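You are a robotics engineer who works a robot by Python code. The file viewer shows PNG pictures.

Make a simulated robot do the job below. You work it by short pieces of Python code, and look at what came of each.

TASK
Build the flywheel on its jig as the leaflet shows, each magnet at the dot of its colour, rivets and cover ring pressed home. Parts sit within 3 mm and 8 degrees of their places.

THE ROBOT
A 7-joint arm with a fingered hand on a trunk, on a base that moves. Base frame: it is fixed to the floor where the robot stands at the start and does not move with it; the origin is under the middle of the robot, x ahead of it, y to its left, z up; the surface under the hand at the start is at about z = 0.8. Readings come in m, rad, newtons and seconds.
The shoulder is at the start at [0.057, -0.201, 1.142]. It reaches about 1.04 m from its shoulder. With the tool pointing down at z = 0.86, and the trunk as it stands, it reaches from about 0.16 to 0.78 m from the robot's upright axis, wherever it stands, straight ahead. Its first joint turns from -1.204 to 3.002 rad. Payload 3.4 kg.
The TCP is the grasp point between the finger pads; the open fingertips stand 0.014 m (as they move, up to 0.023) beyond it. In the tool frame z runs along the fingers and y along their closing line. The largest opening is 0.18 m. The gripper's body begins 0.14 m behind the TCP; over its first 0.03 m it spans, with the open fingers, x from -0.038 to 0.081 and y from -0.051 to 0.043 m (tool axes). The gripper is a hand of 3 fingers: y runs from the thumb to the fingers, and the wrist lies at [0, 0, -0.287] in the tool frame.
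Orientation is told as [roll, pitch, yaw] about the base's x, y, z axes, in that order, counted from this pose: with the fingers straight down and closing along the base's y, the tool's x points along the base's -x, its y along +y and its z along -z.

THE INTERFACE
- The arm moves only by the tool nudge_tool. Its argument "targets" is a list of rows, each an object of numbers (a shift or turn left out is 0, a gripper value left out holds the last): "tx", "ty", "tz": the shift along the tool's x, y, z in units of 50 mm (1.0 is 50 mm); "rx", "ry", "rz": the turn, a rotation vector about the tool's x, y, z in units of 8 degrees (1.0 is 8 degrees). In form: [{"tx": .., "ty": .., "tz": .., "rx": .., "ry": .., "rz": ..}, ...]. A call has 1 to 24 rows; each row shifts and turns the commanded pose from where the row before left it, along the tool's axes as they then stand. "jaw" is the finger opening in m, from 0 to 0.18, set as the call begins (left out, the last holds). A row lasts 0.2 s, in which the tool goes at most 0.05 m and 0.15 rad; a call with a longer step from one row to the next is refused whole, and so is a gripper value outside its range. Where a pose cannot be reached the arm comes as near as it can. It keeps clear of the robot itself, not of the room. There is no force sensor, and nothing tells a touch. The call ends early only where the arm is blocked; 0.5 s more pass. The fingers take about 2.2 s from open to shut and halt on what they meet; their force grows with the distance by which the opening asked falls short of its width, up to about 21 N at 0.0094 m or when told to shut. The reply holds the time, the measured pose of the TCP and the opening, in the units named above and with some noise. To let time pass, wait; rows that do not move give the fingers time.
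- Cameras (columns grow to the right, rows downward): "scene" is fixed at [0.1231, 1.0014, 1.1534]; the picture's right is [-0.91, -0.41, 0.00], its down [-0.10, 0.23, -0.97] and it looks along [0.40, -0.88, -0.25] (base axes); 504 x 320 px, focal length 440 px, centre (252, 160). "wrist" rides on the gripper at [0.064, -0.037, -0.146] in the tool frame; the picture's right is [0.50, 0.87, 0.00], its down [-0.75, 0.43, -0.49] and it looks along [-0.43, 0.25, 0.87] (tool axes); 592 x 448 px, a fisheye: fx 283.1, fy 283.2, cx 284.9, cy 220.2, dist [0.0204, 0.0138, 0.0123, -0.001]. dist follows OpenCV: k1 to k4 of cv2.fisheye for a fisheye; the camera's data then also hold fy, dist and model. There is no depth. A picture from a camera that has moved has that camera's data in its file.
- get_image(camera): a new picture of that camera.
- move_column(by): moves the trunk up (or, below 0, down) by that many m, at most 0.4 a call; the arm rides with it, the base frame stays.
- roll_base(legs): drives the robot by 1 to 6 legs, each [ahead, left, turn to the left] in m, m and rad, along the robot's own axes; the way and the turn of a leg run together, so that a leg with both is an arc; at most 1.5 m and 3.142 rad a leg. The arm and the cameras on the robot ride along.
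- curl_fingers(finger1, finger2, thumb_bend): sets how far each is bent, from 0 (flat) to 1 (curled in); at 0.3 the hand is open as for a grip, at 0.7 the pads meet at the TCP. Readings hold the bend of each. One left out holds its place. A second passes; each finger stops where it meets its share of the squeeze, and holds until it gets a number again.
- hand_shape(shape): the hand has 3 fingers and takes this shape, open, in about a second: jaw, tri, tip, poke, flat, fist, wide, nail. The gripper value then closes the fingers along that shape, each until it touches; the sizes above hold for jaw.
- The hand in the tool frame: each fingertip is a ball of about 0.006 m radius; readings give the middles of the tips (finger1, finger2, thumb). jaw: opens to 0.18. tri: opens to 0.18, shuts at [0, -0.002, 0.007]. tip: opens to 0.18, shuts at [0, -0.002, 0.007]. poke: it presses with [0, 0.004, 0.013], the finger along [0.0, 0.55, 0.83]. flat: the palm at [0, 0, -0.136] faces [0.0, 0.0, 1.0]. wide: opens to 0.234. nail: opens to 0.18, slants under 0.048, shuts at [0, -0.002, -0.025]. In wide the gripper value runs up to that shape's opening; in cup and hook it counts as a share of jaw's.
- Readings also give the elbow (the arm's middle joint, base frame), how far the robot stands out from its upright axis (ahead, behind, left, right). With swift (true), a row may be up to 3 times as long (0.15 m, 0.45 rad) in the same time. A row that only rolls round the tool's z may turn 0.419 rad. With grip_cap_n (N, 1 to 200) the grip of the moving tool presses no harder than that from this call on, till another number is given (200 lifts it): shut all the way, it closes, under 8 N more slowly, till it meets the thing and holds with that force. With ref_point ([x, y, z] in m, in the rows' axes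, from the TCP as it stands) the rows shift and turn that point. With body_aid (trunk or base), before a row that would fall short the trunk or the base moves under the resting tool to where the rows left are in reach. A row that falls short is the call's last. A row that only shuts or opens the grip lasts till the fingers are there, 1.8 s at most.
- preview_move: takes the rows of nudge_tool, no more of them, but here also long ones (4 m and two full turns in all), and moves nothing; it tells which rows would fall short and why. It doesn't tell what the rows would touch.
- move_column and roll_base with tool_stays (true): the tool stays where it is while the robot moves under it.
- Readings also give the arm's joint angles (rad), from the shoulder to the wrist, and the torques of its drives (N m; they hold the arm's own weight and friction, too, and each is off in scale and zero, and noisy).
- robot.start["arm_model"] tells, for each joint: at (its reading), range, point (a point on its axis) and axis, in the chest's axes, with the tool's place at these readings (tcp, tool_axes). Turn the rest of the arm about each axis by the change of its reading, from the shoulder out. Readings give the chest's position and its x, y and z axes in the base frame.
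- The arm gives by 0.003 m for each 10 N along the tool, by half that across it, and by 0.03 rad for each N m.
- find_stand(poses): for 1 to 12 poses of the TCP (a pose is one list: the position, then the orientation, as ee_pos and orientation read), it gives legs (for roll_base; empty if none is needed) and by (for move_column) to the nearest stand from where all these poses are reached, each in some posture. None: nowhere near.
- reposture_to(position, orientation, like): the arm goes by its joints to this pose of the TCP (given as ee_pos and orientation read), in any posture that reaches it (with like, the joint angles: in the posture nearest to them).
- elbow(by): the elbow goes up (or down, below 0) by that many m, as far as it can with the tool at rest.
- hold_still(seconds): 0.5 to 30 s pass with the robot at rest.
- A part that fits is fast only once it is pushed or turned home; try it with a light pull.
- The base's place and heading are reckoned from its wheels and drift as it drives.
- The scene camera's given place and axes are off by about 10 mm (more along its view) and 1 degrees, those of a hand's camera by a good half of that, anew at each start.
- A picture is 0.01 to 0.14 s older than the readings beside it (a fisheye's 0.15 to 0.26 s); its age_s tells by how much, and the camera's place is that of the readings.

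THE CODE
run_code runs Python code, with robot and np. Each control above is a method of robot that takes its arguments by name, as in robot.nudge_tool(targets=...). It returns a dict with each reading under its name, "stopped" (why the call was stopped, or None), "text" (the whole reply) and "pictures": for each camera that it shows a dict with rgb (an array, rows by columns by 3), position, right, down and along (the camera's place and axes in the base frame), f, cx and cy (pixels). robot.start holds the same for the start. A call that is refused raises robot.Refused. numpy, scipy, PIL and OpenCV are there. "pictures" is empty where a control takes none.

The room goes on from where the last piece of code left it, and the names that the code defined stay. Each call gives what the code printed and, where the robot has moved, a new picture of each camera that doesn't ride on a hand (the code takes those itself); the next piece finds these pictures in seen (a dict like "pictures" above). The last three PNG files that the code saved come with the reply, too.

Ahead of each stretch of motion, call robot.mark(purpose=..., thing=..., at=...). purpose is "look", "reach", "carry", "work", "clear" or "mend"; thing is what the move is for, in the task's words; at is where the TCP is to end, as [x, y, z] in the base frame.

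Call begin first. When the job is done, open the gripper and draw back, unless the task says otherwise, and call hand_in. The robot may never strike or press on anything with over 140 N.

Request:
begin()

```text
The code runs in /workdir/runs/start0.
clock: 0.0
ee_pos: [0.4653, -0.0452, 1.093]
orientation: [0.0, 0.0, -0.001]
gripper_width: 0.1798
shape: jaw
bend: [0.3, 0.3, 0.3]
fingertips: [[0.0835, 0.048, 0.007], [-0.0827, 0.0473, 0.0069], [-0.0002, -0.0954, 0.0072]]
joint angles: [1.878, 0.517, -1.065, 2.044, 2.019, -2.009, 0.099]
joint torques: [12.66, -1.82, 11.53, -2.31, -0.57, 0.08, 0.15]
elbow: [0.3972, -0.3657, 1.2179]
trunk travel left (down, up): [-0.25, 0.292]
robot x, y, heading: [-0.0028, 0.0002, -0.0]
stands out: [0.557, 0.255, 0.238, 0.449]
chest position: [0.0412, -0.0033, 1.1428]
chest axes: [[0.9919, 0.0004, -0.1272], [0.0, 1.0, 0.0032], [0.1272, -0.0032, 0.9919]]
at 0 s; pictures: scene
```

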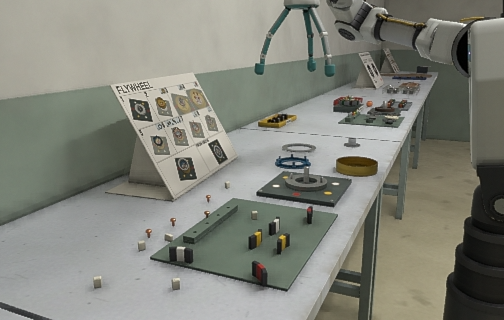

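```python
from PIL import Image
import cv2, json
print({k:(v if k not in('pictures','text') else None) for k,v in robot.start.items()})
r=robot.get_image(camera="wrist")
print(r['text'])
pw=r['pictures']['wrist']
print({k:v for k,v in pw.items() if k!='rgb'})
Image.fromarray(pw['rgb']).resize((1184,896),Image.LANCZOS).save('w0.png')
r=robot.get_image(camera="scene")
ps=r['pictures']['scene']
print({k:v for k,v in ps.items() if k!='rgb'})
Image.fromarray(ps['rgb']).resize((1512,960),Image.LANCZOS).save('s0.png')
```

```text
{'stopped': None, 'text': None, 'clock': 0.0, 'ee_pos': [0.4653, -0.0452, 1.093], 'orientation': [0.0, 0.0, -0.001], 'gripper_width': 0.1798, 'shape': 'jaw', 'bend': [0.3, 0.3, 0.3], 'fingertips': [[0.0835, 0.048, 0.007], [-0.0827, 0.0473, 0.0069], [-0.0002, -0.0954, 0.0072]], 'joint angles': [1.878, 0.517, -1.065, 2.044, 2.019, -2.009, 0.099], 'joint torques': [12.66, -1.82, 11.53, -2.31, -0.57, 0.08, 0.15], 'elbow': [0.3972, -0.3657, 1.2179], 'trunk travel left (down, up)': [-0.25, 0.292], 'robot x, y, heading': [-0.0028, 0.0002, -0.0], 'stands out': [0.557, 0.255, 0.238, 0.449], 'chest position': [0.0412, -0.0033, 1.1428], 'chest axes': [[0.9919, 0.0004, -0.1272], [0.0, 1.0, 0.0032], [0.1272, -0.0032, 0.9919]], 'pictures': None, 'arm_model': {'at': [1.87832, 0.51609, -1.06413, 2.04448, 2.01865, -2.0094, 0.09966], 'range': [[-1.15192, 2.96706], [-0.40143, 2.56563], [-2.56563, 2.56563], [0.03491, 2.51327], [-2.86234, 2.86234], [-2.00713, 2.00713], [-3.00197, 3.00197]], 'point': [[0.0157, -0.1224, 0.0006], [0.0157, -0.1973, 0.0008], [0.1112, -0.2542, 0.0318], [0.3426, -0.3625, 0.1229], [0.3538, -0.2628, 0.1852], [0.3845, -0.038, 0.2914], [0.3916, -0.0383, 0.2369]], 'axis': [[-0.0004, -1.0, 0.0032], [0.3062, -0.0032, -0.952], [0.8278, -0.4929, 0.2679],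 [-0.4958, -0.4194, 0.7604], [-0.144, 0.9032, 0.4043], [0.9866, 0.0996, 0.1288], [0.1301, -0.0056, -0.9915]], 'slides': [False, False, False, False, False, False, False], 'tcp': [0.4218, -0.0396, 0.0066], 'tool_axes': [[-0.9915, -0.0001, -0.1301], [0.0006, 1.0, -0.0056], [0.1301, -0.0056, -0.9915]]}}
taken
{'position': array([ 0.3994, -0.0833,  1.2394]), 'right': array([-0.5001,  0.866 ,  0.0019]), 'down': array([0.7545, 0.4347, 0.4917]), 'along': array([ 0.4249,  0.2474, -0.8708]), 'f': 283.1, 'cx': 284.9, 'cy': 220.2, 'fy': 283.2, 'dist': array([ 0.0204,  0.0138,  0.0123, -0.001 ]), 'model': 'fisheye', 'age_s': 0.222}
{'position': array([0.1231, 1.0014, 1.1534]), 'right': array([-0.9111, -0.4121,  0.    ]), 'down': array([-0.1038,  0.2295, -0.9678]), 'along': array([ 0.3988, -0.8818, -0.2519]), 'f': 439.6, 'cx': 252.0, 'cy': 160.0, 'age_s': 0.099}
at 0 s; pictures: w0.png, s0.png
```

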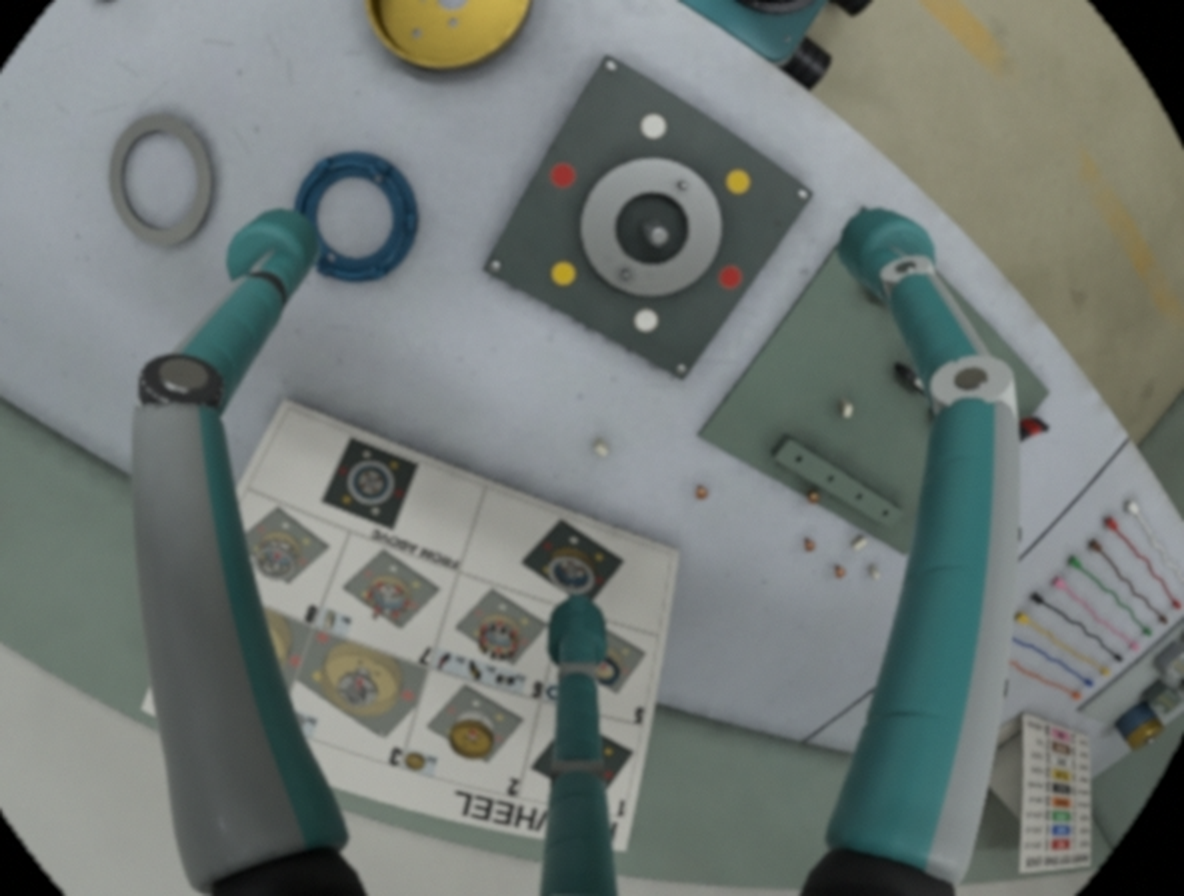

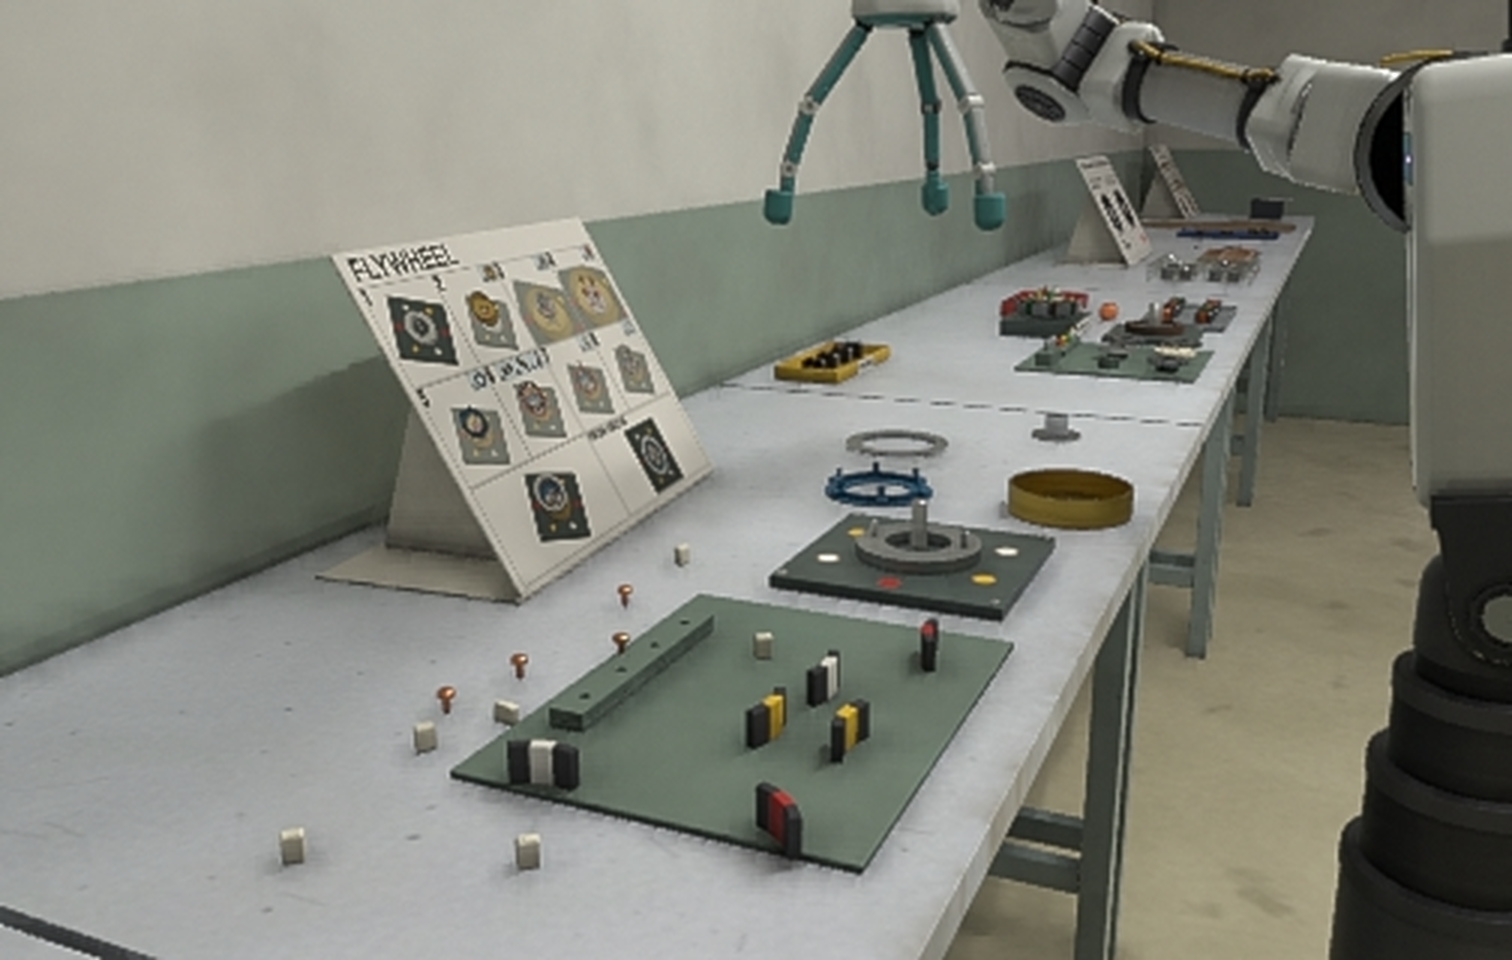

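```python
import numpy as np, cv2, pickle, time
from scipy.spatial.transform import Rotation as Rot
from scipy.optimize import least_squares
def grab(cam,n=4):
    acc=None
    for i in range(n):
        p=robot.get_image(camera=cam)['pictures'][cam]
        if acc is None: acc=p['rgb'].astype(float); P=[p]
        else: acc+=p['rgb']; P.append(p)
    q=dict(p); q['rgb']=(acc/n).clip(0,255).astype(np.uint8)
    for k in('position','right','down','along'): q[k]=np.mean([x[k] for x in P],0)
    return q
def camR(p):
    R=np.stack([p['right'],p['down'],p['along']],1)
    u,s,vt=np.linalg.svd(R); return u@vt
def proj(p,X):
    X=np.asarray(X,float); c=(X-p['position'])@camR(p)
    if p.get('model')=='fisheye':
        r=np.hypot(c[...,0],c[...,1])+1e-12; th=np.arctan2(r,c[...,2]); k=p['dist']
        td=th*(1+k[0]*th**2+k[1]*th**4+k[2]*th**6+k[3]*th**8)
        return np.stack([p['f']*td*c[...,0]/r+p['cx'],p['fy']*td*c[...,1]/r+p['cy']],-1)
    return np.stack([p['f']*c[...,0]/c[...,2]+p['cx'],p['f']*c[...,1]/c[...,2]+p['cy']],-1)
def ray(p,uv):
    uv=np.asarray(uv,float)
    if p.get('model')=='fisheye':
        a=(uv[...,0]-p['cx'])/p['f']; b=(uv[...,1]-p['cy'])/p['fy']; td=np.hypot(a,b)+1e-12; th=td.copy(); k=p['dist']
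        for i in range(20):
            th=td/(1+k[0]*th**2+k[1]*th**4+k[2]*th**6+k[3]*th**8)
        c=np.stack([np.sin(th)*a/td,np.sin(th)*b/td,np.cos(th)],-1)
    else:
        c=np.stack([(uv[...,0]-p['cx'])/p['f'],(uv[...,1]-p['cy'])/p['f'],np.ones(uv.shape[:-1])],-1)
        c/=np.linalg.norm(c,axis=-1,keepdims=True)
    return c@camR(p).T
def onz(p,uv,z):
    d=ray(p,uv); t=(z-p['position'][2])/d[...,2]
    return p['position']+d*t[...,None]
def tri(*pairs):
    A=np.zeros((3,3)); b=np.zeros(3)
    for p,uv in pairs:
        d=ray(p,uv); M=np.eye(3)-np.outer(d,d); A+=M; b+=M@p['position']
    X=np.linalg.solve(A,b)
    return X,[np.round(proj(p,X)-uv,1) for p,uv in pairs]
def plane_view(p,O,U,V,w,h,res):
    # O: centre; U: image right; V: image down; res m/px
    jj,ii=np.meshgrid(np.arange(w)-w/2,np.arange(h)-h/2)
    X=np.asarray(O)+jj[...,None]*res*np.asarray(U)+ii[...,None]*res*np.asarray(V)
    uv=proj(p,X).astype(np.float32)
    return cv2.remap(p['rgb'],uv[...,0],uv[...,1],cv2.INTER_CUBIC)
def save(a,name,s=1):
    im=Image.fromarray(a)
    if s!=1: im=im.resize((int(im.width*s),int(im.height*s)),Image.BICUBIC)
    im.save(name)
W0=grab('wrist',8); S0=grab('scene',8)
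def w2(u,v): return np.array([(u+.5)/2-.5,(v+.5)/2-.5])
def s3(u,v): return np.array([(u+.5)/3-.5,(v+.5)/3-.5])
for n,a,b in [('red near',(730,277),(888,583)),('yellow',(738,181),(984,579)),('white',(653,126),(1007,551)),('white2',(646,320),(828,557)),('yellow2',(563,273),(856,532)),
   ('leaf BL',(679,551),(522,600)),('leaf BR',(285,401),(714,469)),('leaf TL',(627,850),(331,256)),('leaf TR',(142,712),(581,218)),('mat',(699,435),(699,594)),('mat2',(1049,391),(862,870))]:
    print(n,tri((W0,w2(*a)),(S0,s3(*b))))
```

```text
red near (array([0.42462979, 0.07256506, 0.81776221]), [array([-1.2,  3.9]), array([2.7, 0.5])])
yellow (array([0.35957369, 0.03447339, 0.81944024]), [array([-1.2,  3.4]), array([2.4, 0.1])])
white (array([ 0.36016634, -0.03972826,  0.82106091]), [array([-1.1,  3.4]), array([ 2.1, -0. ])])
white2 (array([0.48884863, 0.03556308, 0.81868868]), [array([-1.1,  4.2]), array([2.7, 0.8])])
yellow2 (array([ 0.49023273, -0.03841529,  0.81954563]), [array([-1.3,  5.2]), array([3. , 0.8])])
leaf BL (array([0.67494446, 0.20413039, 0.80628361]), [array([-0.5,  3.5]), array([2.5, 2. ])])
leaf BR (array([ 0.71002463, -0.20451019,  0.81299408]), [array([-0.9,  4.6]), array([2.3, 1.4])])
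leaf TL (array([0.82474577, 0.22032128, 1.06085281]), [array([0.1, 3.8]), array([1.3, 3. ])])
leaf TR (array([ 0.8597092 , -0.19380081,  1.06496488]), [array([-1.3,  5.5]), array([1.3, 2.6])])
mat (array([0.55532233, 0.13828021, 0.80854895]), [array([-0.9,  4.1]), array([2.9, 1.4])])
mat2 (array([0.30871748, 0.45326979, 0.80591401]), [array([-1. ,  2.3]), array([3.7, 0.7])])
at 0 s; pictures: none, as the robot has not moved
```

```python
def leafview(p,c,name,W=1600,H=1160):
    # c: TL,TR,BR,BL pixel coords ; homography via rays
    d=ray(p,np.array(c)); m=d.mean(0); m/=np.linalg.norm(m)
    a=np.cross(m,[0,0,1]); a/=np.linalg.norm(a); b=np.cross(m,a)
    n=np.stack([d@a/(d@m),d@b/(d@m)],1).astype(np.float32)
    Hm=cv2.getPerspectiveTransform(np.float32([[0,0],[W,0],[W,H],[0,H]]),n)
    jj,ii=np.meshgrid(np.arange(W),np.arange(H)); q=np.stack([jj,ii,np.ones_like(jj)],-1)@Hm.T
    q=q[...,:2]/q[...,2:]
    X=p['position']+m+q[...,:1]*a+q[...,1:]*b
    uv=proj(p,X).astype(np.float32)
    im=cv2.remap(p['rgb'],uv[...,0],uv[...,1],cv2.INTER_CUBIC); save(im,name); return im
leafview(W0,[w2(627,850),w2(142,712),w2(285,401),w2(679,551)],'l1.png')
leafview(S0,[s3(331,256),s3(581,218),s3(714,469),s3(522,600)],'l2.png')
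save(plane_view(W0,[0.5,0.05,0.805],[0,-1,0],[-1,0,0],1500,800,0.0007),'top.png')
```

```text
at 0 s; pictures: l1.png, l2.png, top.png
```

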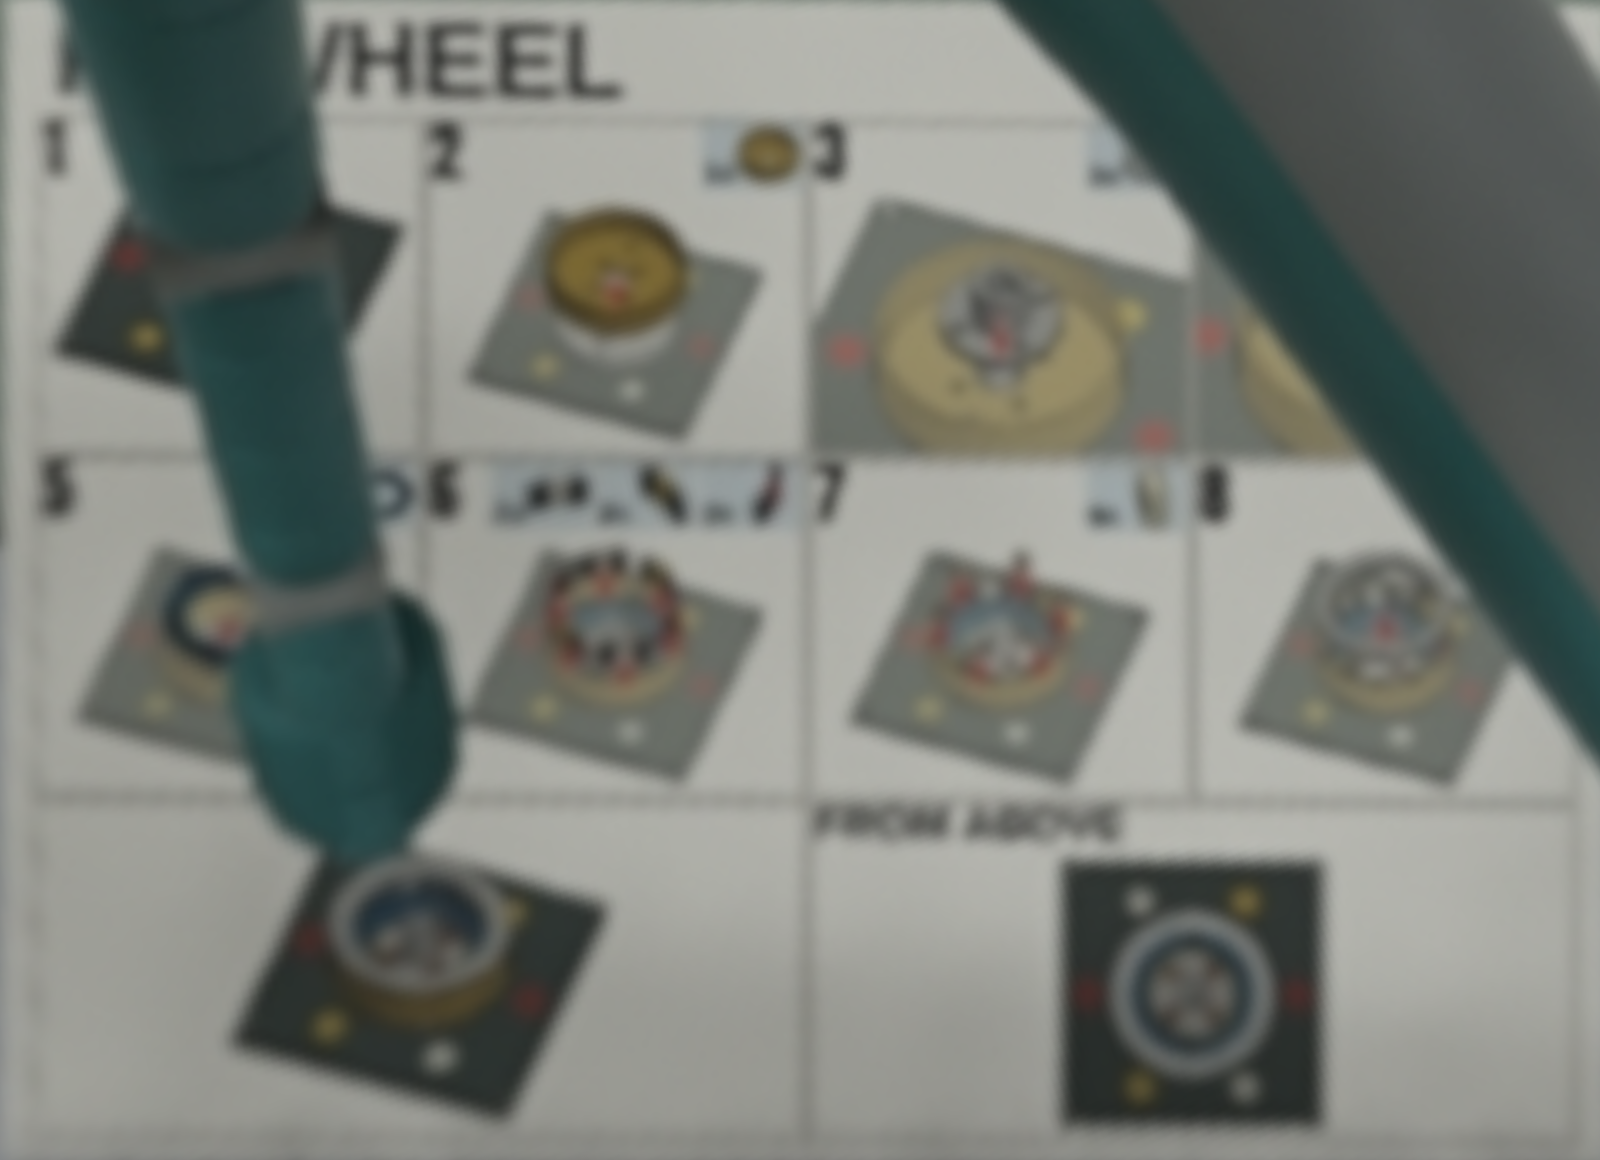

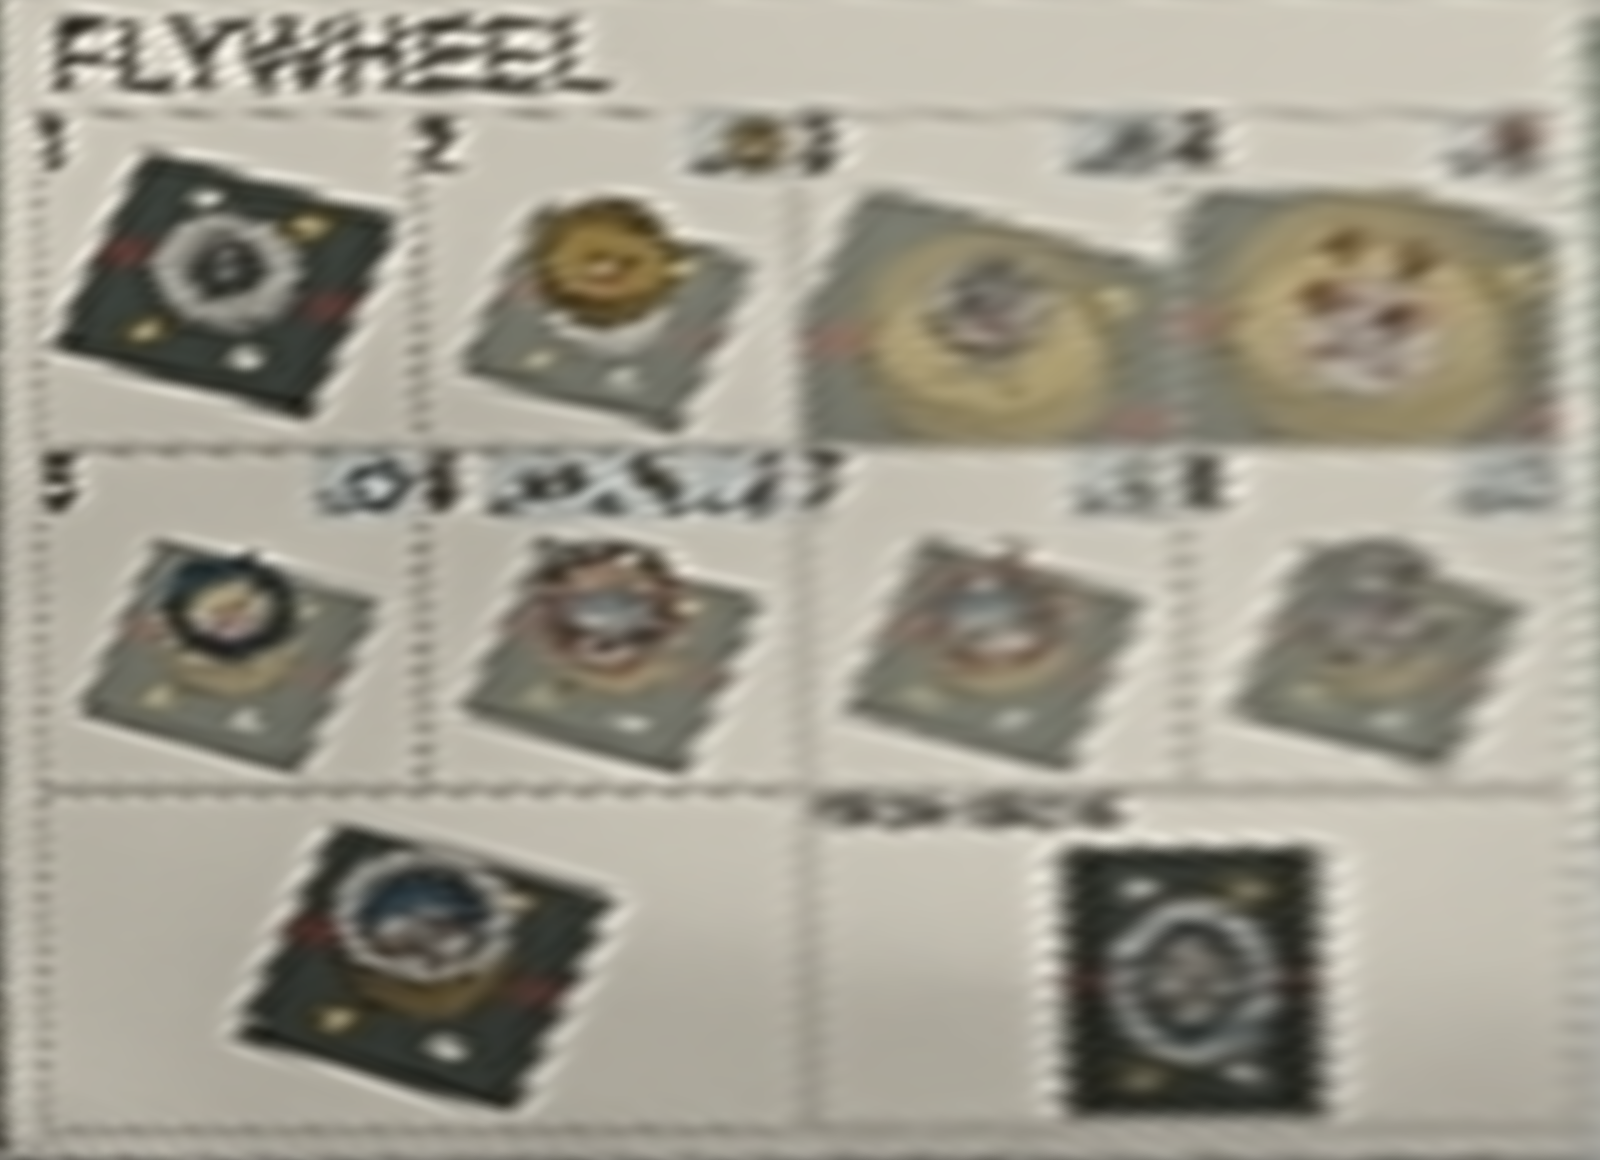

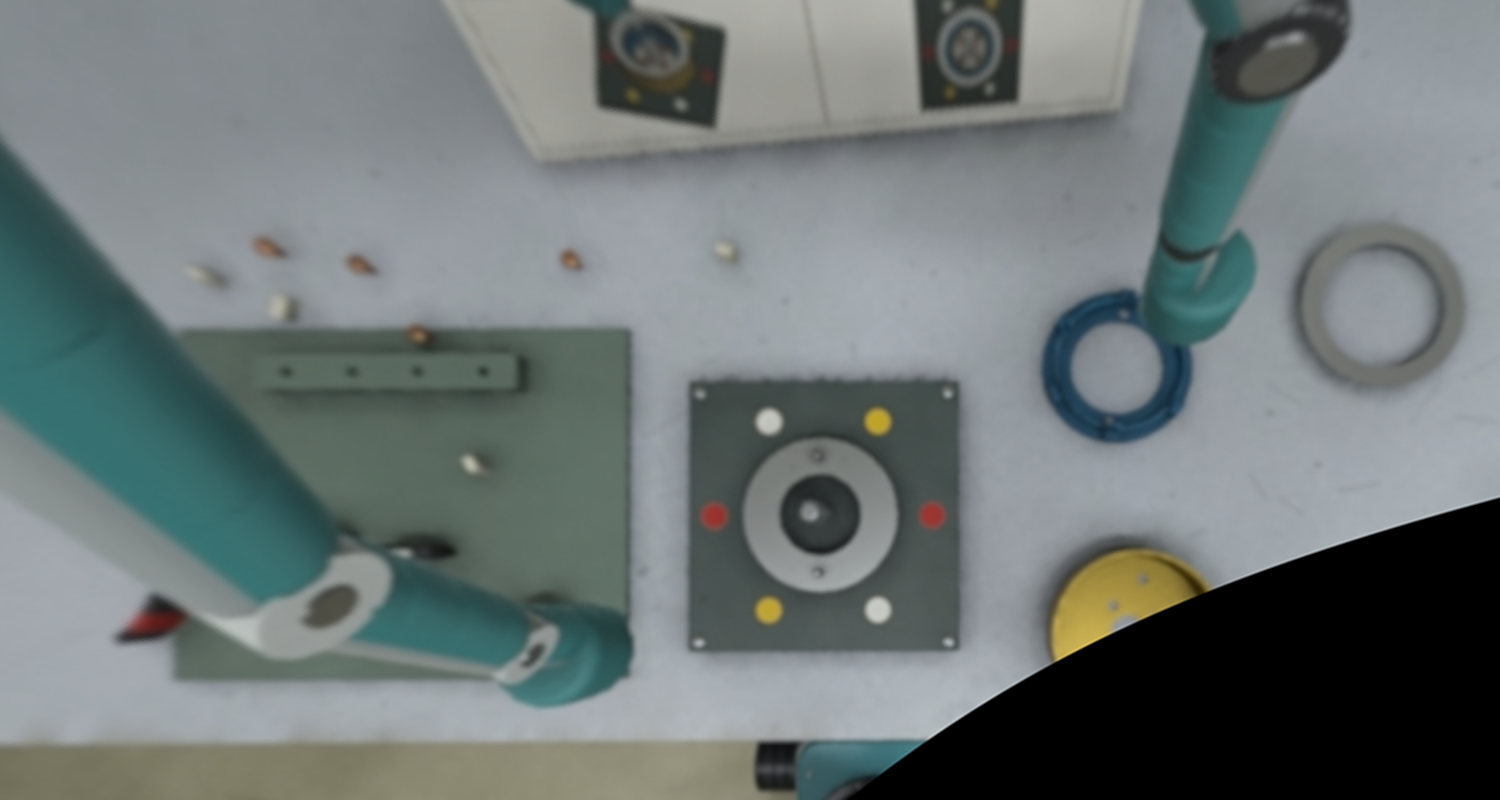

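```python
for i in range(5):
    r=robot.get_image(camera='wrist'); p=r['pictures']['wrist']; print(p['position'],p['along'],p['rgb'][200,300],list(r.keys()))
R0=np.diag([-1.,1,-1])
def rpy2R(o): return Rot.from_euler('xyz',o).as_matrix()@R0
def R2rpy(R): return Rot.from_matrix(R@R0).as_euler('xyz')
def yawR(d,tilt=None):
    R=Rot.from_euler('z',d,degrees=True).as_matrix()@R0
    if tilt is not None: R=Rot.from_rotvec(np.radians(tilt)).as_matrix()@R
    return R
AM=robot.start['arm_model']
def fk(q,cp,cA):
    # cA rows: chest axes in base
    R=np.eye(3); t=np.zeros(3); pts=[]
    for i in range(7):
        a=np.array(AM['axis'][i]); a/=np.linalg.norm(a); pt=np.array(AM['point'][i])
        Ri=Rot.from_rotvec(a*(q[i]-AM['at'][i])).as_matrix(); ti=pt-Ri@pt
        pts.append(R@pt+t)
        t=R@ti+t; R=R@Ri
    C=np.array(cA).T
    P=C@(R@np.array(AM['tcp'])+t)+cp; Rt=C@R@np.array(AM['tool_axes']).T
    return P,Rt,[C@x+cp for x in pts]
st=robot.start
print(fk(st['joint angles'],np.array(st['chest position']),st['chest axes']))
print([m for m in dir(robot) if not m.startswith('_')])
```

```text
[ 0.3994 -0.0833  1.2394] [ 0.4249  0.2474 -0.8708] [162 169 173] ['stopped', 'text', 'taken', 'pictures']
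[ 0.3994 -0.0833  1.2394] [ 0.4249  0.2474 -0.8708] [148 154 158] ['stopped', 'text', 'taken', 'pictures']
[ 0.3994 -0.0833  1.2394] [ 0.4249  0.2474 -0.8708] [154 160 166] ['stopped', 'text', 'taken', 'pictures']
[ 0.3994 -0.0833  1.2394] [ 0.4249  0.2474 -0.8708] [146 153 157] ['stopped', 'text', 'taken', 'pictures']
[ 0.3994 -0.0833  1.2394] [ 0.4249  0.2474 -0.8708] [160 166 172] ['stopped', 'text', 'taken', 'pictures']
(array([ 0.46055016, -0.043082  ,  1.09520003]), array([[-1.00002041e+00,  4.95721222e-04,  1.61704713e-03],
       [ 5.35711601e-04,  1.00001798e+00, -2.39990672e-03],
       [-1.61886860e-03, -2.45456877e-03, -1.00003841e+00]]), [array([ 0.05684915, -0.12569564,  1.14100642]), array([ 0.05687458, -0.20059628,  1.14096511]), array([ 0.15549911, -0.25764859,  1.1593433 ]), array([ 0.39654589, -0.36636156,  1.2198068 ]), array([ 0.41577923, -0.26686015,  1.28043973]), array([ 0.46015521, -0.04240124,  1.38244358]), array([ 0.4601933 , -0.0425253 ,  1.32748086])])
['Refused', 'start']
at 0 s; pictures: none, as the robot has not moved
```

```python
class S: pass
G=S(); G.P=np.array(st['ee_pos']); G.R=rpy2R(st['orientation']); G.last=st; G.log=[]
def mkrows(way,P0=None,Rr=None,vmax=0.045,wmax=0.14,ease=True):
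    """way: list of (P,R[,vmax]); straight segments"""
    P=G.P.copy() if P0 is None else np.array(P0,float); R=G.R.copy() if Rr is None else Rr.copy()
    poses=[]
    for w in way:
        P1=np.array(w[0],float); R1=R if w[1] is None else w[1]; v=w[2] if len(w)>2 else vmax
        rv=Rot.from_matrix(R.T@R1).as_rotvec(); d=np.linalg.norm(P1-P)
        n=max(1,int(np.ceil(max(d/v,np.linalg.norm(rv)/wmax)-1e-9)))
        for i in range(1,n+1):
            s=i/n; poses.append((P+(P1-P)*s,R@Rot.from_rotvec(rv*s).as_matrix()))
        P,R=P1,R1
    return poses
def torows(poses,P,R):
    rows=[]
    for P1,R1 in poses:
        t=R.T@(P1-P)/0.05; rv=np.degrees(Rot.from_matrix(R.T@R1).as_rotvec())/8
        rows.append(dict(tx=float(t[0]),ty=float(t[1]),tz=float(t[2]),rx=float(rv[0]),ry=float(rv[1]),rz=float(rv[2])))
        P,R=P1,R1
    return rows
def rep(r,tag=''):
    G.last=r; m=np.array(r['ee_pos']); Rm=rpy2R(r['orientation'])
    e=np.degrees(Rot.from_matrix(Rm@G.R.T).as_rotvec())
    print(f"{tag} t={r['clock']} pos={m} err_mm={np.round((m-G.P)*1e3,1)} rpy={np.round(np.degrees(r['orientation']),1)} rerr={np.round(e,2)} w={r['gripper_width']} stop={r['stopped']}")
    G.log.append((tag,G.P.copy(),G.R.copy(),{k:v for k,v in r.items() if k!='pictures'}))
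def runposes(poses,tag='',**kw):
    for i in range(0,len(poses),24):
        ch=poses[i:i+24]
        r=robot.nudge_tool(targets=torows(ch,G.P,G.R),**kw)
        G.P,G.R=ch[-1][0].copy(),ch[-1][1].copy()
        rep(r,tag)
        if r['stopped']:
            print(r['text']); G.P=np.array(r['ee_pos']); G.R=rpy2R(r['orientation']); break
    return r
def go(way,tag='',vmax=0.045,wmax=0.14,**kw):
    return runposes(mkrows(way,vmax=vmax,wmax=wmax),tag,**kw)
def prev(way,P0=None,Rr=None):
    poses=[(np.array(w[0],float),w[1]) for w in way]
    r=robot.preview_move(targets=torows(poses,G.P,G.R)); print(r['text']); return r
# camera mount in tool frame (nominal, from the start picture)
Rs=rpy2R(st['orientation']); CAMP=Rs.T@(W0['position']-np.array(st['ee_pos'])); CAMR=Rs.T@camR(W0)
print(CAMP,CAMR)
tgt=np.array([0.783,0.05,0.96]); n=np.array([0.866,0.074,-0.5]); n/=np.linalg.norm(n)
Rl=Rot.from_euler('z',4.9,degrees=True).as_matrix()@Rot.from_euler('y',-36,degrees=True).as_matrix()@yawR(-30)
dcam=ray(dict(W0,right=np.array([1.,0,0]),down=np.array([0,1.,0]),along=np.array([0,0,1.])),[285,185])
dw=Rl@CAMR@dcam
C=tgt-0.27*dw; Pl=C-Rl@CAMP
print(dw,C,Pl,np.degrees(R2rpy(Rl)))
for t in st['fingertips']:
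    X=Pl+Rl@np.array(t); print(X,(tgt-X)@n)
prev([(Pl,Rl)])
```

```text
[ 0.06586187 -0.03816588 -0.1464    ] [[ 0.50099458 -0.75408709 -0.4246847 ]
 [ 0.86544827  0.43543308  0.24778485]
 [-0.00192959 -0.4916815   0.87077298]]
[ 0.84777022  0.07526299 -0.52499632] [0.55410204 0.02967899 1.10174901] [0.70118702 0.04241076 1.02805171] [ 19.96462874 -30.59970343 -30.61333116]
[0.65922632 0.1224383  0.99399086] 0.11850158523852652
[0.78205458 0.04895514 1.07846798] 0.059967392440074506
[ 0.67415973 -0.04292854  0.99429124] 0.11795806439513852
every row is in reach
fingertips at the last pose, as now bent (base frame): [[0.657, 0.122, 0.996], [0.781, 0.049, 1.081], [0.672, -0.044, 0.996]]
at 0 s; pictures: scene
```

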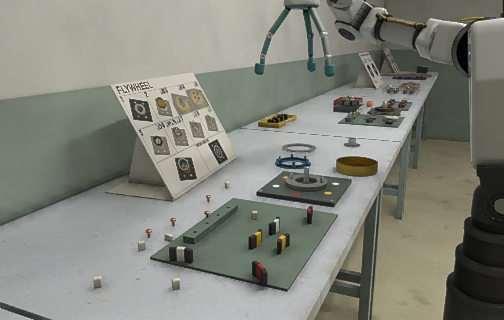

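```python
VIEWS={'W0':W0,'S0':S0}
Pl=Pl+0.012*dw
robot.mark(purpose='look',thing='leaflet',at=Pl.tolist())
r=go([(Pl,Rl)],'leaflet',vmax=0.035,wmax=0.11)
print(r['text'])
W1=grab('wrist',24); VIEWS['W1']=W1
save(W1['rgb'][::-1,::-1].copy(),'w1.png',2.6)
print(W1['position'], G.R.T@(W1['position']-G.P))
```

```text
leaflet t=3.0 pos=[0.7085 0.0432 1.0225] err_mm=[-2.9 -0.1  0.7] rpy=[ 20.  -30.3 -30.5] rerr=[0.2  0.29 0.09] w=0.1798 stop=None
clock: 3.0
ee_pos: [0.7085, 0.0432, 1.0225]
orientation: [0.349, -0.528, -0.533]
gripper_width: 0.1798
shape: jaw
bend: [0.3, 0.3, 0.3]
fingertips: [[0.0835, 0.048, 0.007], [-0.0827, 0.0473, 0.0069], [-0.0002, -0.0954, 0.0072]]
joint angles: [1.819, 0.377, -1.515, 1.859, 1.094, -1.525, 0.353]
joint torques: [15.81, -1.54, 13.6, -0.49, -0.91, 0.11, 0.19]
elbow: [0.4233, -0.3159, 1.1941]
joints allow a turn about the tool's z of: [3.142, -3.491]
trunk travel left (down, up): [-0.25, 0.292]
robot x, y, heading: [-0.0028, 0.0002, -0.0]
stands out: [0.8, 0.255, 0.238, 0.377]
chest position: [0.0413, -0.0032, 1.1464]
chest axes: [[0.9922, 0.0003, -0.1246], [0.0, 1.0, 0.0025], [0.1246, -0.0025, 0.9922]]
[0.5638 0.0311 1.0976] [ 0.06534602 -0.0372254  -0.1483925 ]
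at 3 s; pictures: scene, w1.png
```

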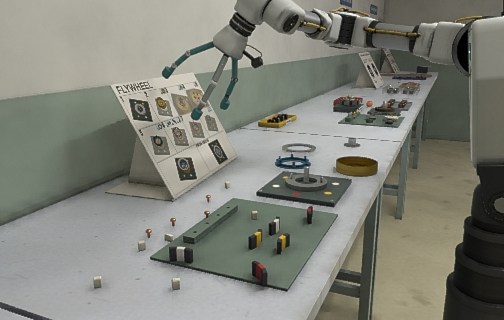

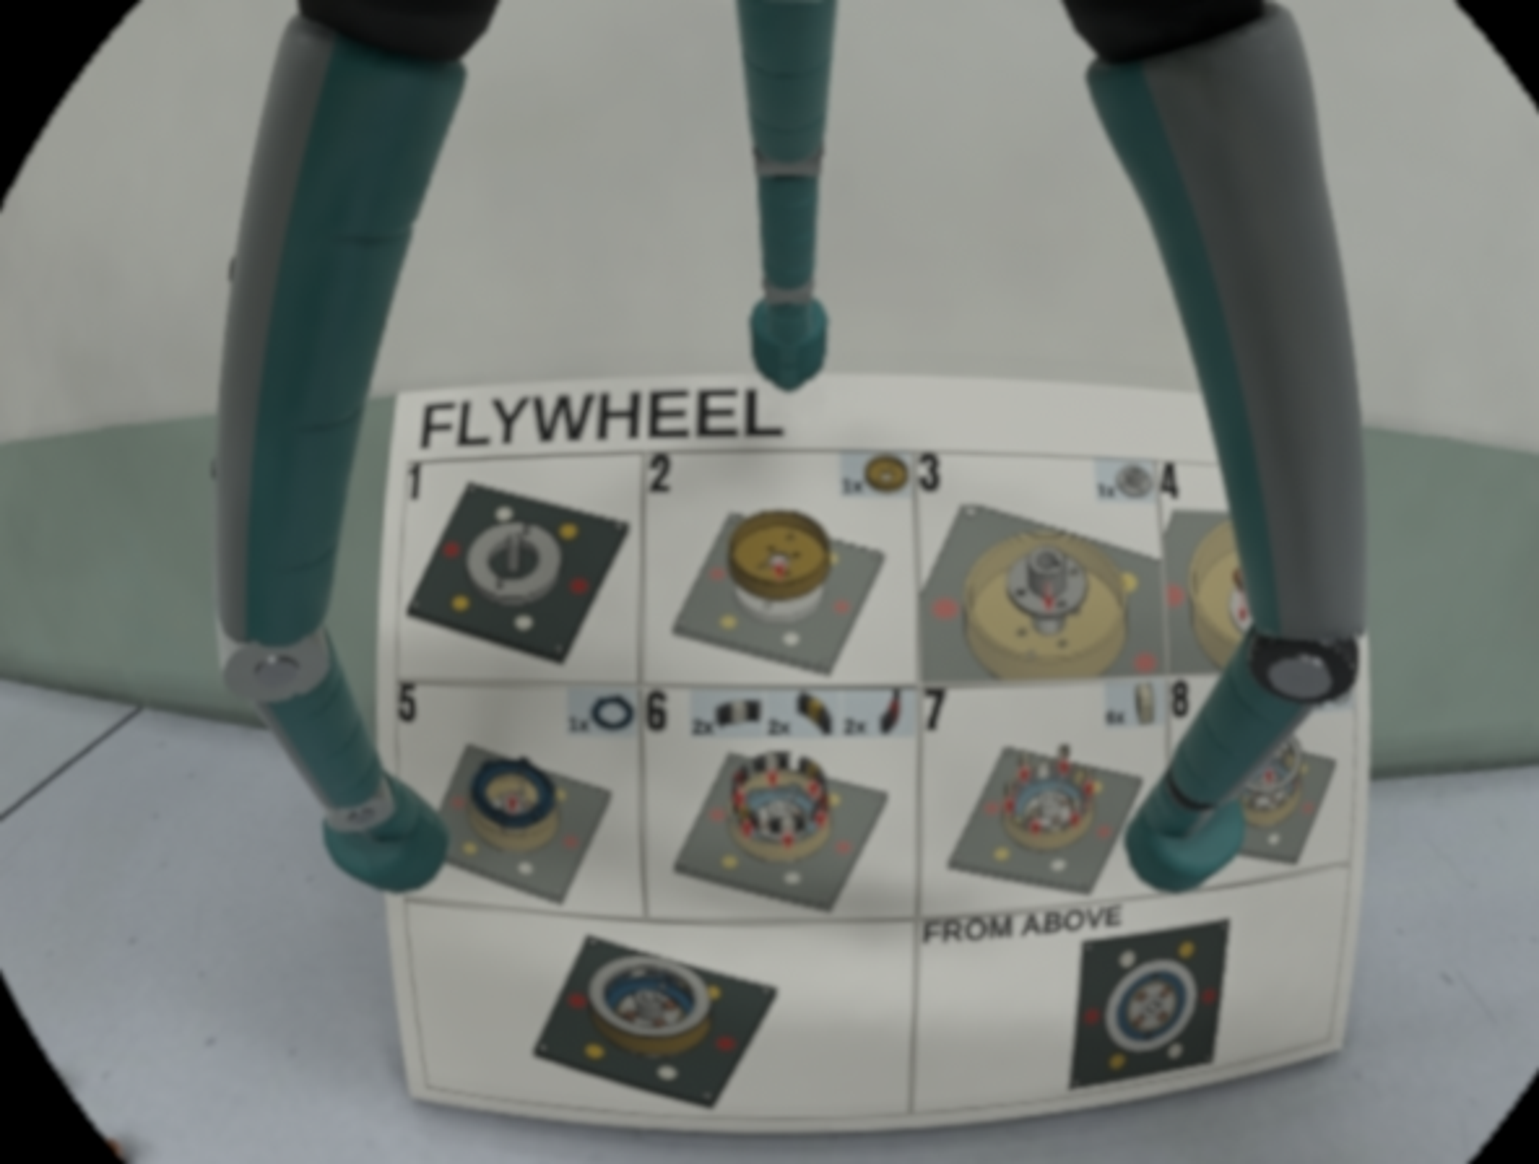

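```python
def grab(cam,n=4):
    acc=None; P=[]
    for i in range(n):
        p=robot.get_image(camera=cam)['pictures'][cam]
        a=p['rgb'].astype(np.float32)
        acc=a if acc is None else acc+a
        P.append(p)
    q=dict(p); q['fl']=acc/n; q['rgb']=(acc/n).clip(0,255).astype(np.uint8)
    for k in('position','right','down','along'): q[k]=np.mean([x[k] for x in P],0)
    q['cmd']=(G.P.copy(),G.R.copy()); q['read']={k:v for k,v in G.last.items() if k!='pictures'}
    return q
def sharp(fl,sig=1.1,lam=0.004):
    pad=16; a=np.pad(fl,((pad,pad),(pad,pad),(0,0)),mode='reflect')
    h,w=a.shape[:2]; fy=np.fft.fftfreq(h)[:,None]; fx=np.fft.fftfreq(w)[None]
    f2=fx**2+fy**2
    H=np.exp(-2*np.pi**2*sig**2*f2)
    Wn=H/(H**2+lam*f2/0.04)
    o=np.stack([np.fft.ifft2(np.fft.fft2(a[...,c])*Wn).real for c in range(3)],-1)
    return o[pad:-pad,pad:-pad].astype(np.float32)
t0=time.time(); W1=grab('wrist',100); print(time.time()-t0); VIEWS['W1']=W1
sh=sharp(W1['fl'],1.1,0.003)[::-1,::-1]
def crop(a,x0,y0,x1,y1,s,g=1.0):
    c=cv2.resize(np.ascontiguousarray(a[y0:y1,x0:x1]).astype(np.float32),None,fx=s,fy=s,interpolation=cv2.INTER_LANCZOS4)
    return (c*g).clip(0,255).astype(np.uint8)
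save(crop(sh,240,168,480,268,6.5,1.3),'a.png')
save(crop(sh,150,258,520,358,4.3,1.3),'b.png')
save(crop(sh,195,345,485,432,5.4,1.3),'c.png')
```

```text
45.28038954734802
at 3 s; pictures: a.png, b.png, c.png
```

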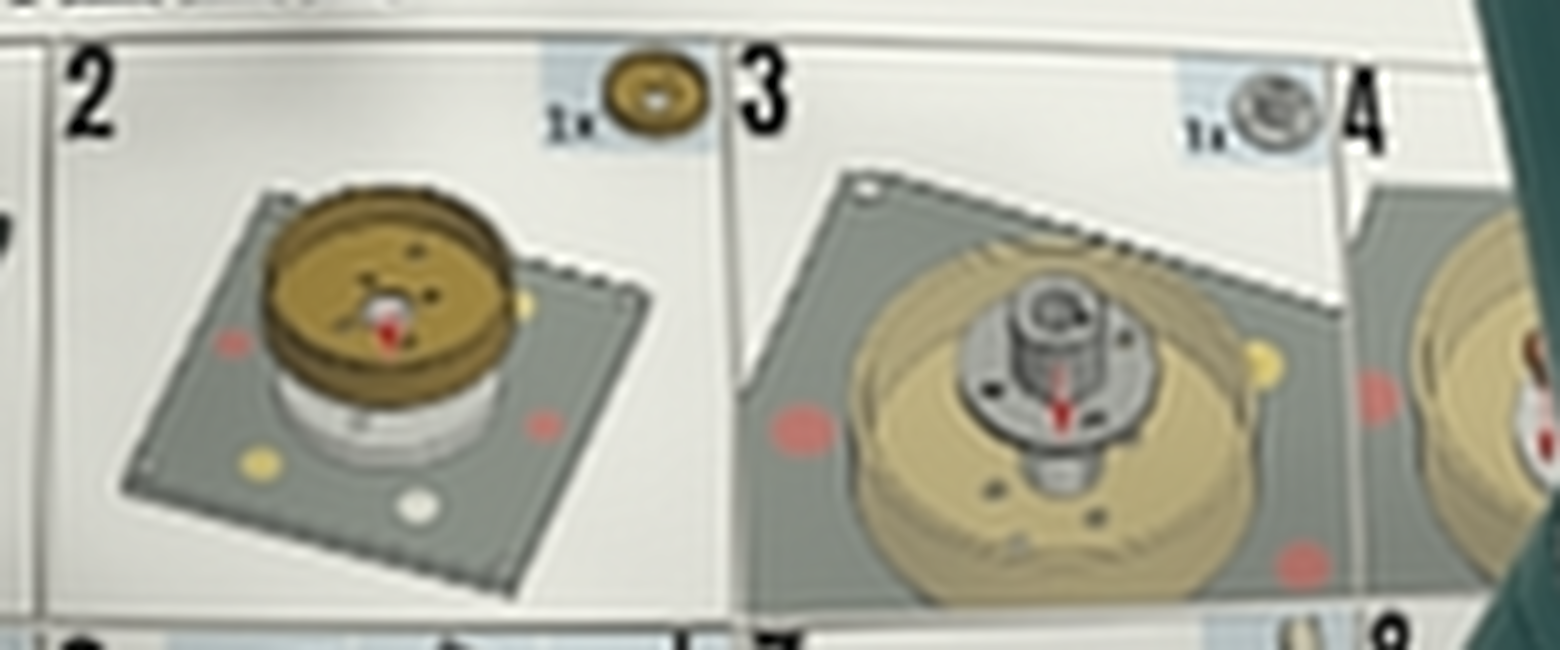

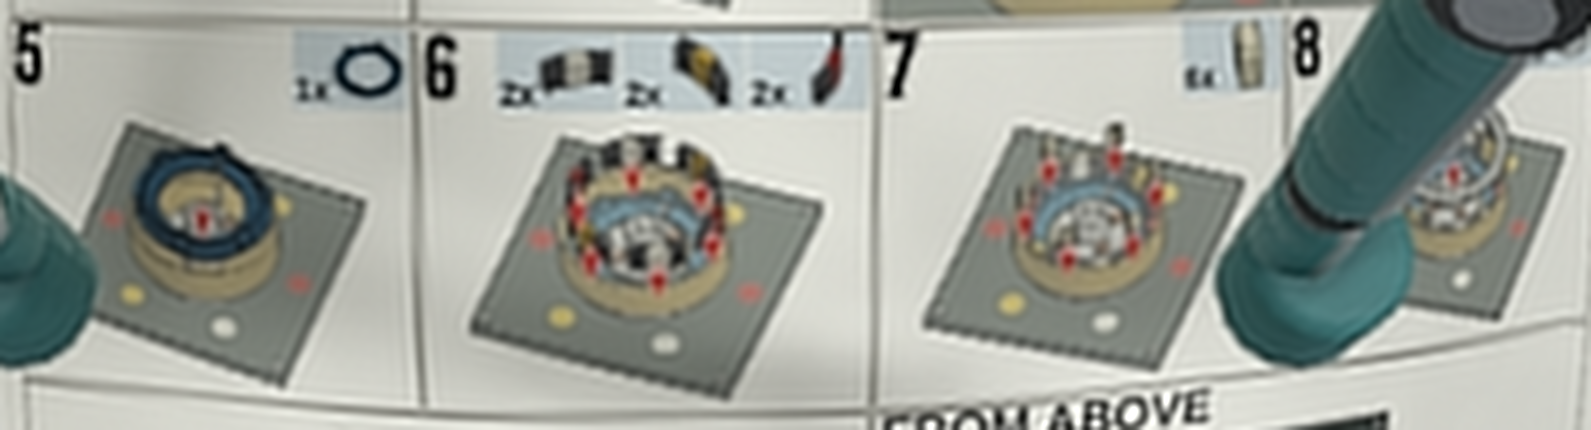

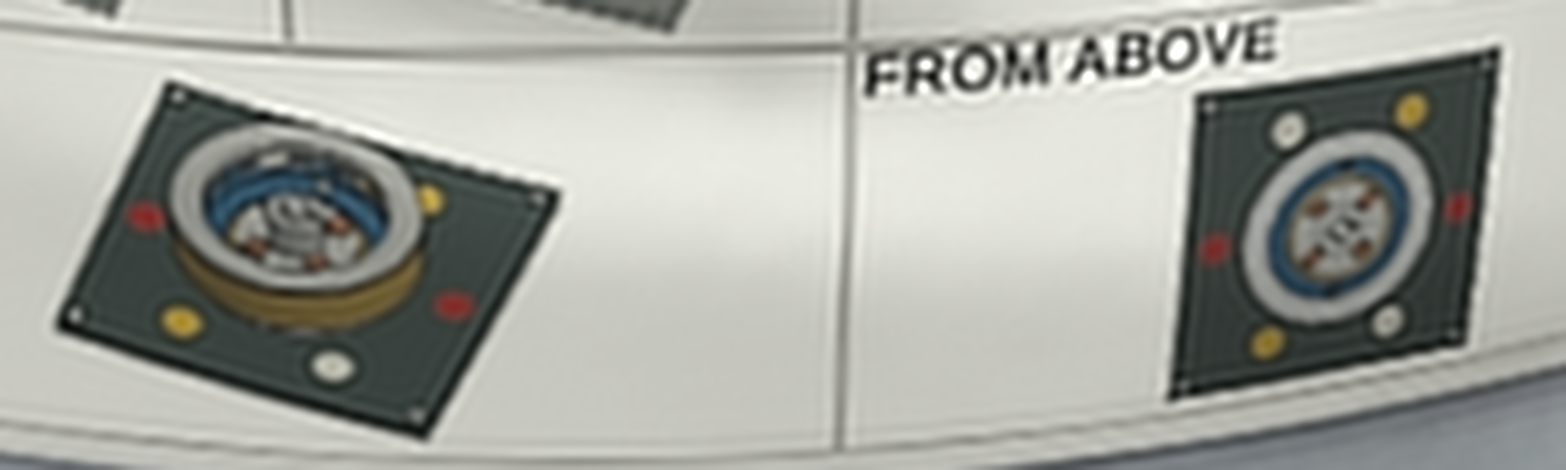

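```python
sh=sharp(W1['fl'],1.15,0.0015)[::-1,::-1]
save(np.hstack([crop(sh,170,190,230,250,13,1.3),crop(sh,373,195,433,255,13,1.3)]),'a.png')
save(np.hstack([crop(sh,168,280,228,340,13,1.3),crop(sh,270,280,330,340,13,1.3)]),'b.png')
save(np.hstack([crop(sh,373,280,433,340,13,1.3),crop(sh,412,358,472,418,13,1.3)]),'c.png')
```

```text
at 3 s; pictures: a.png, b.png, c.png
```

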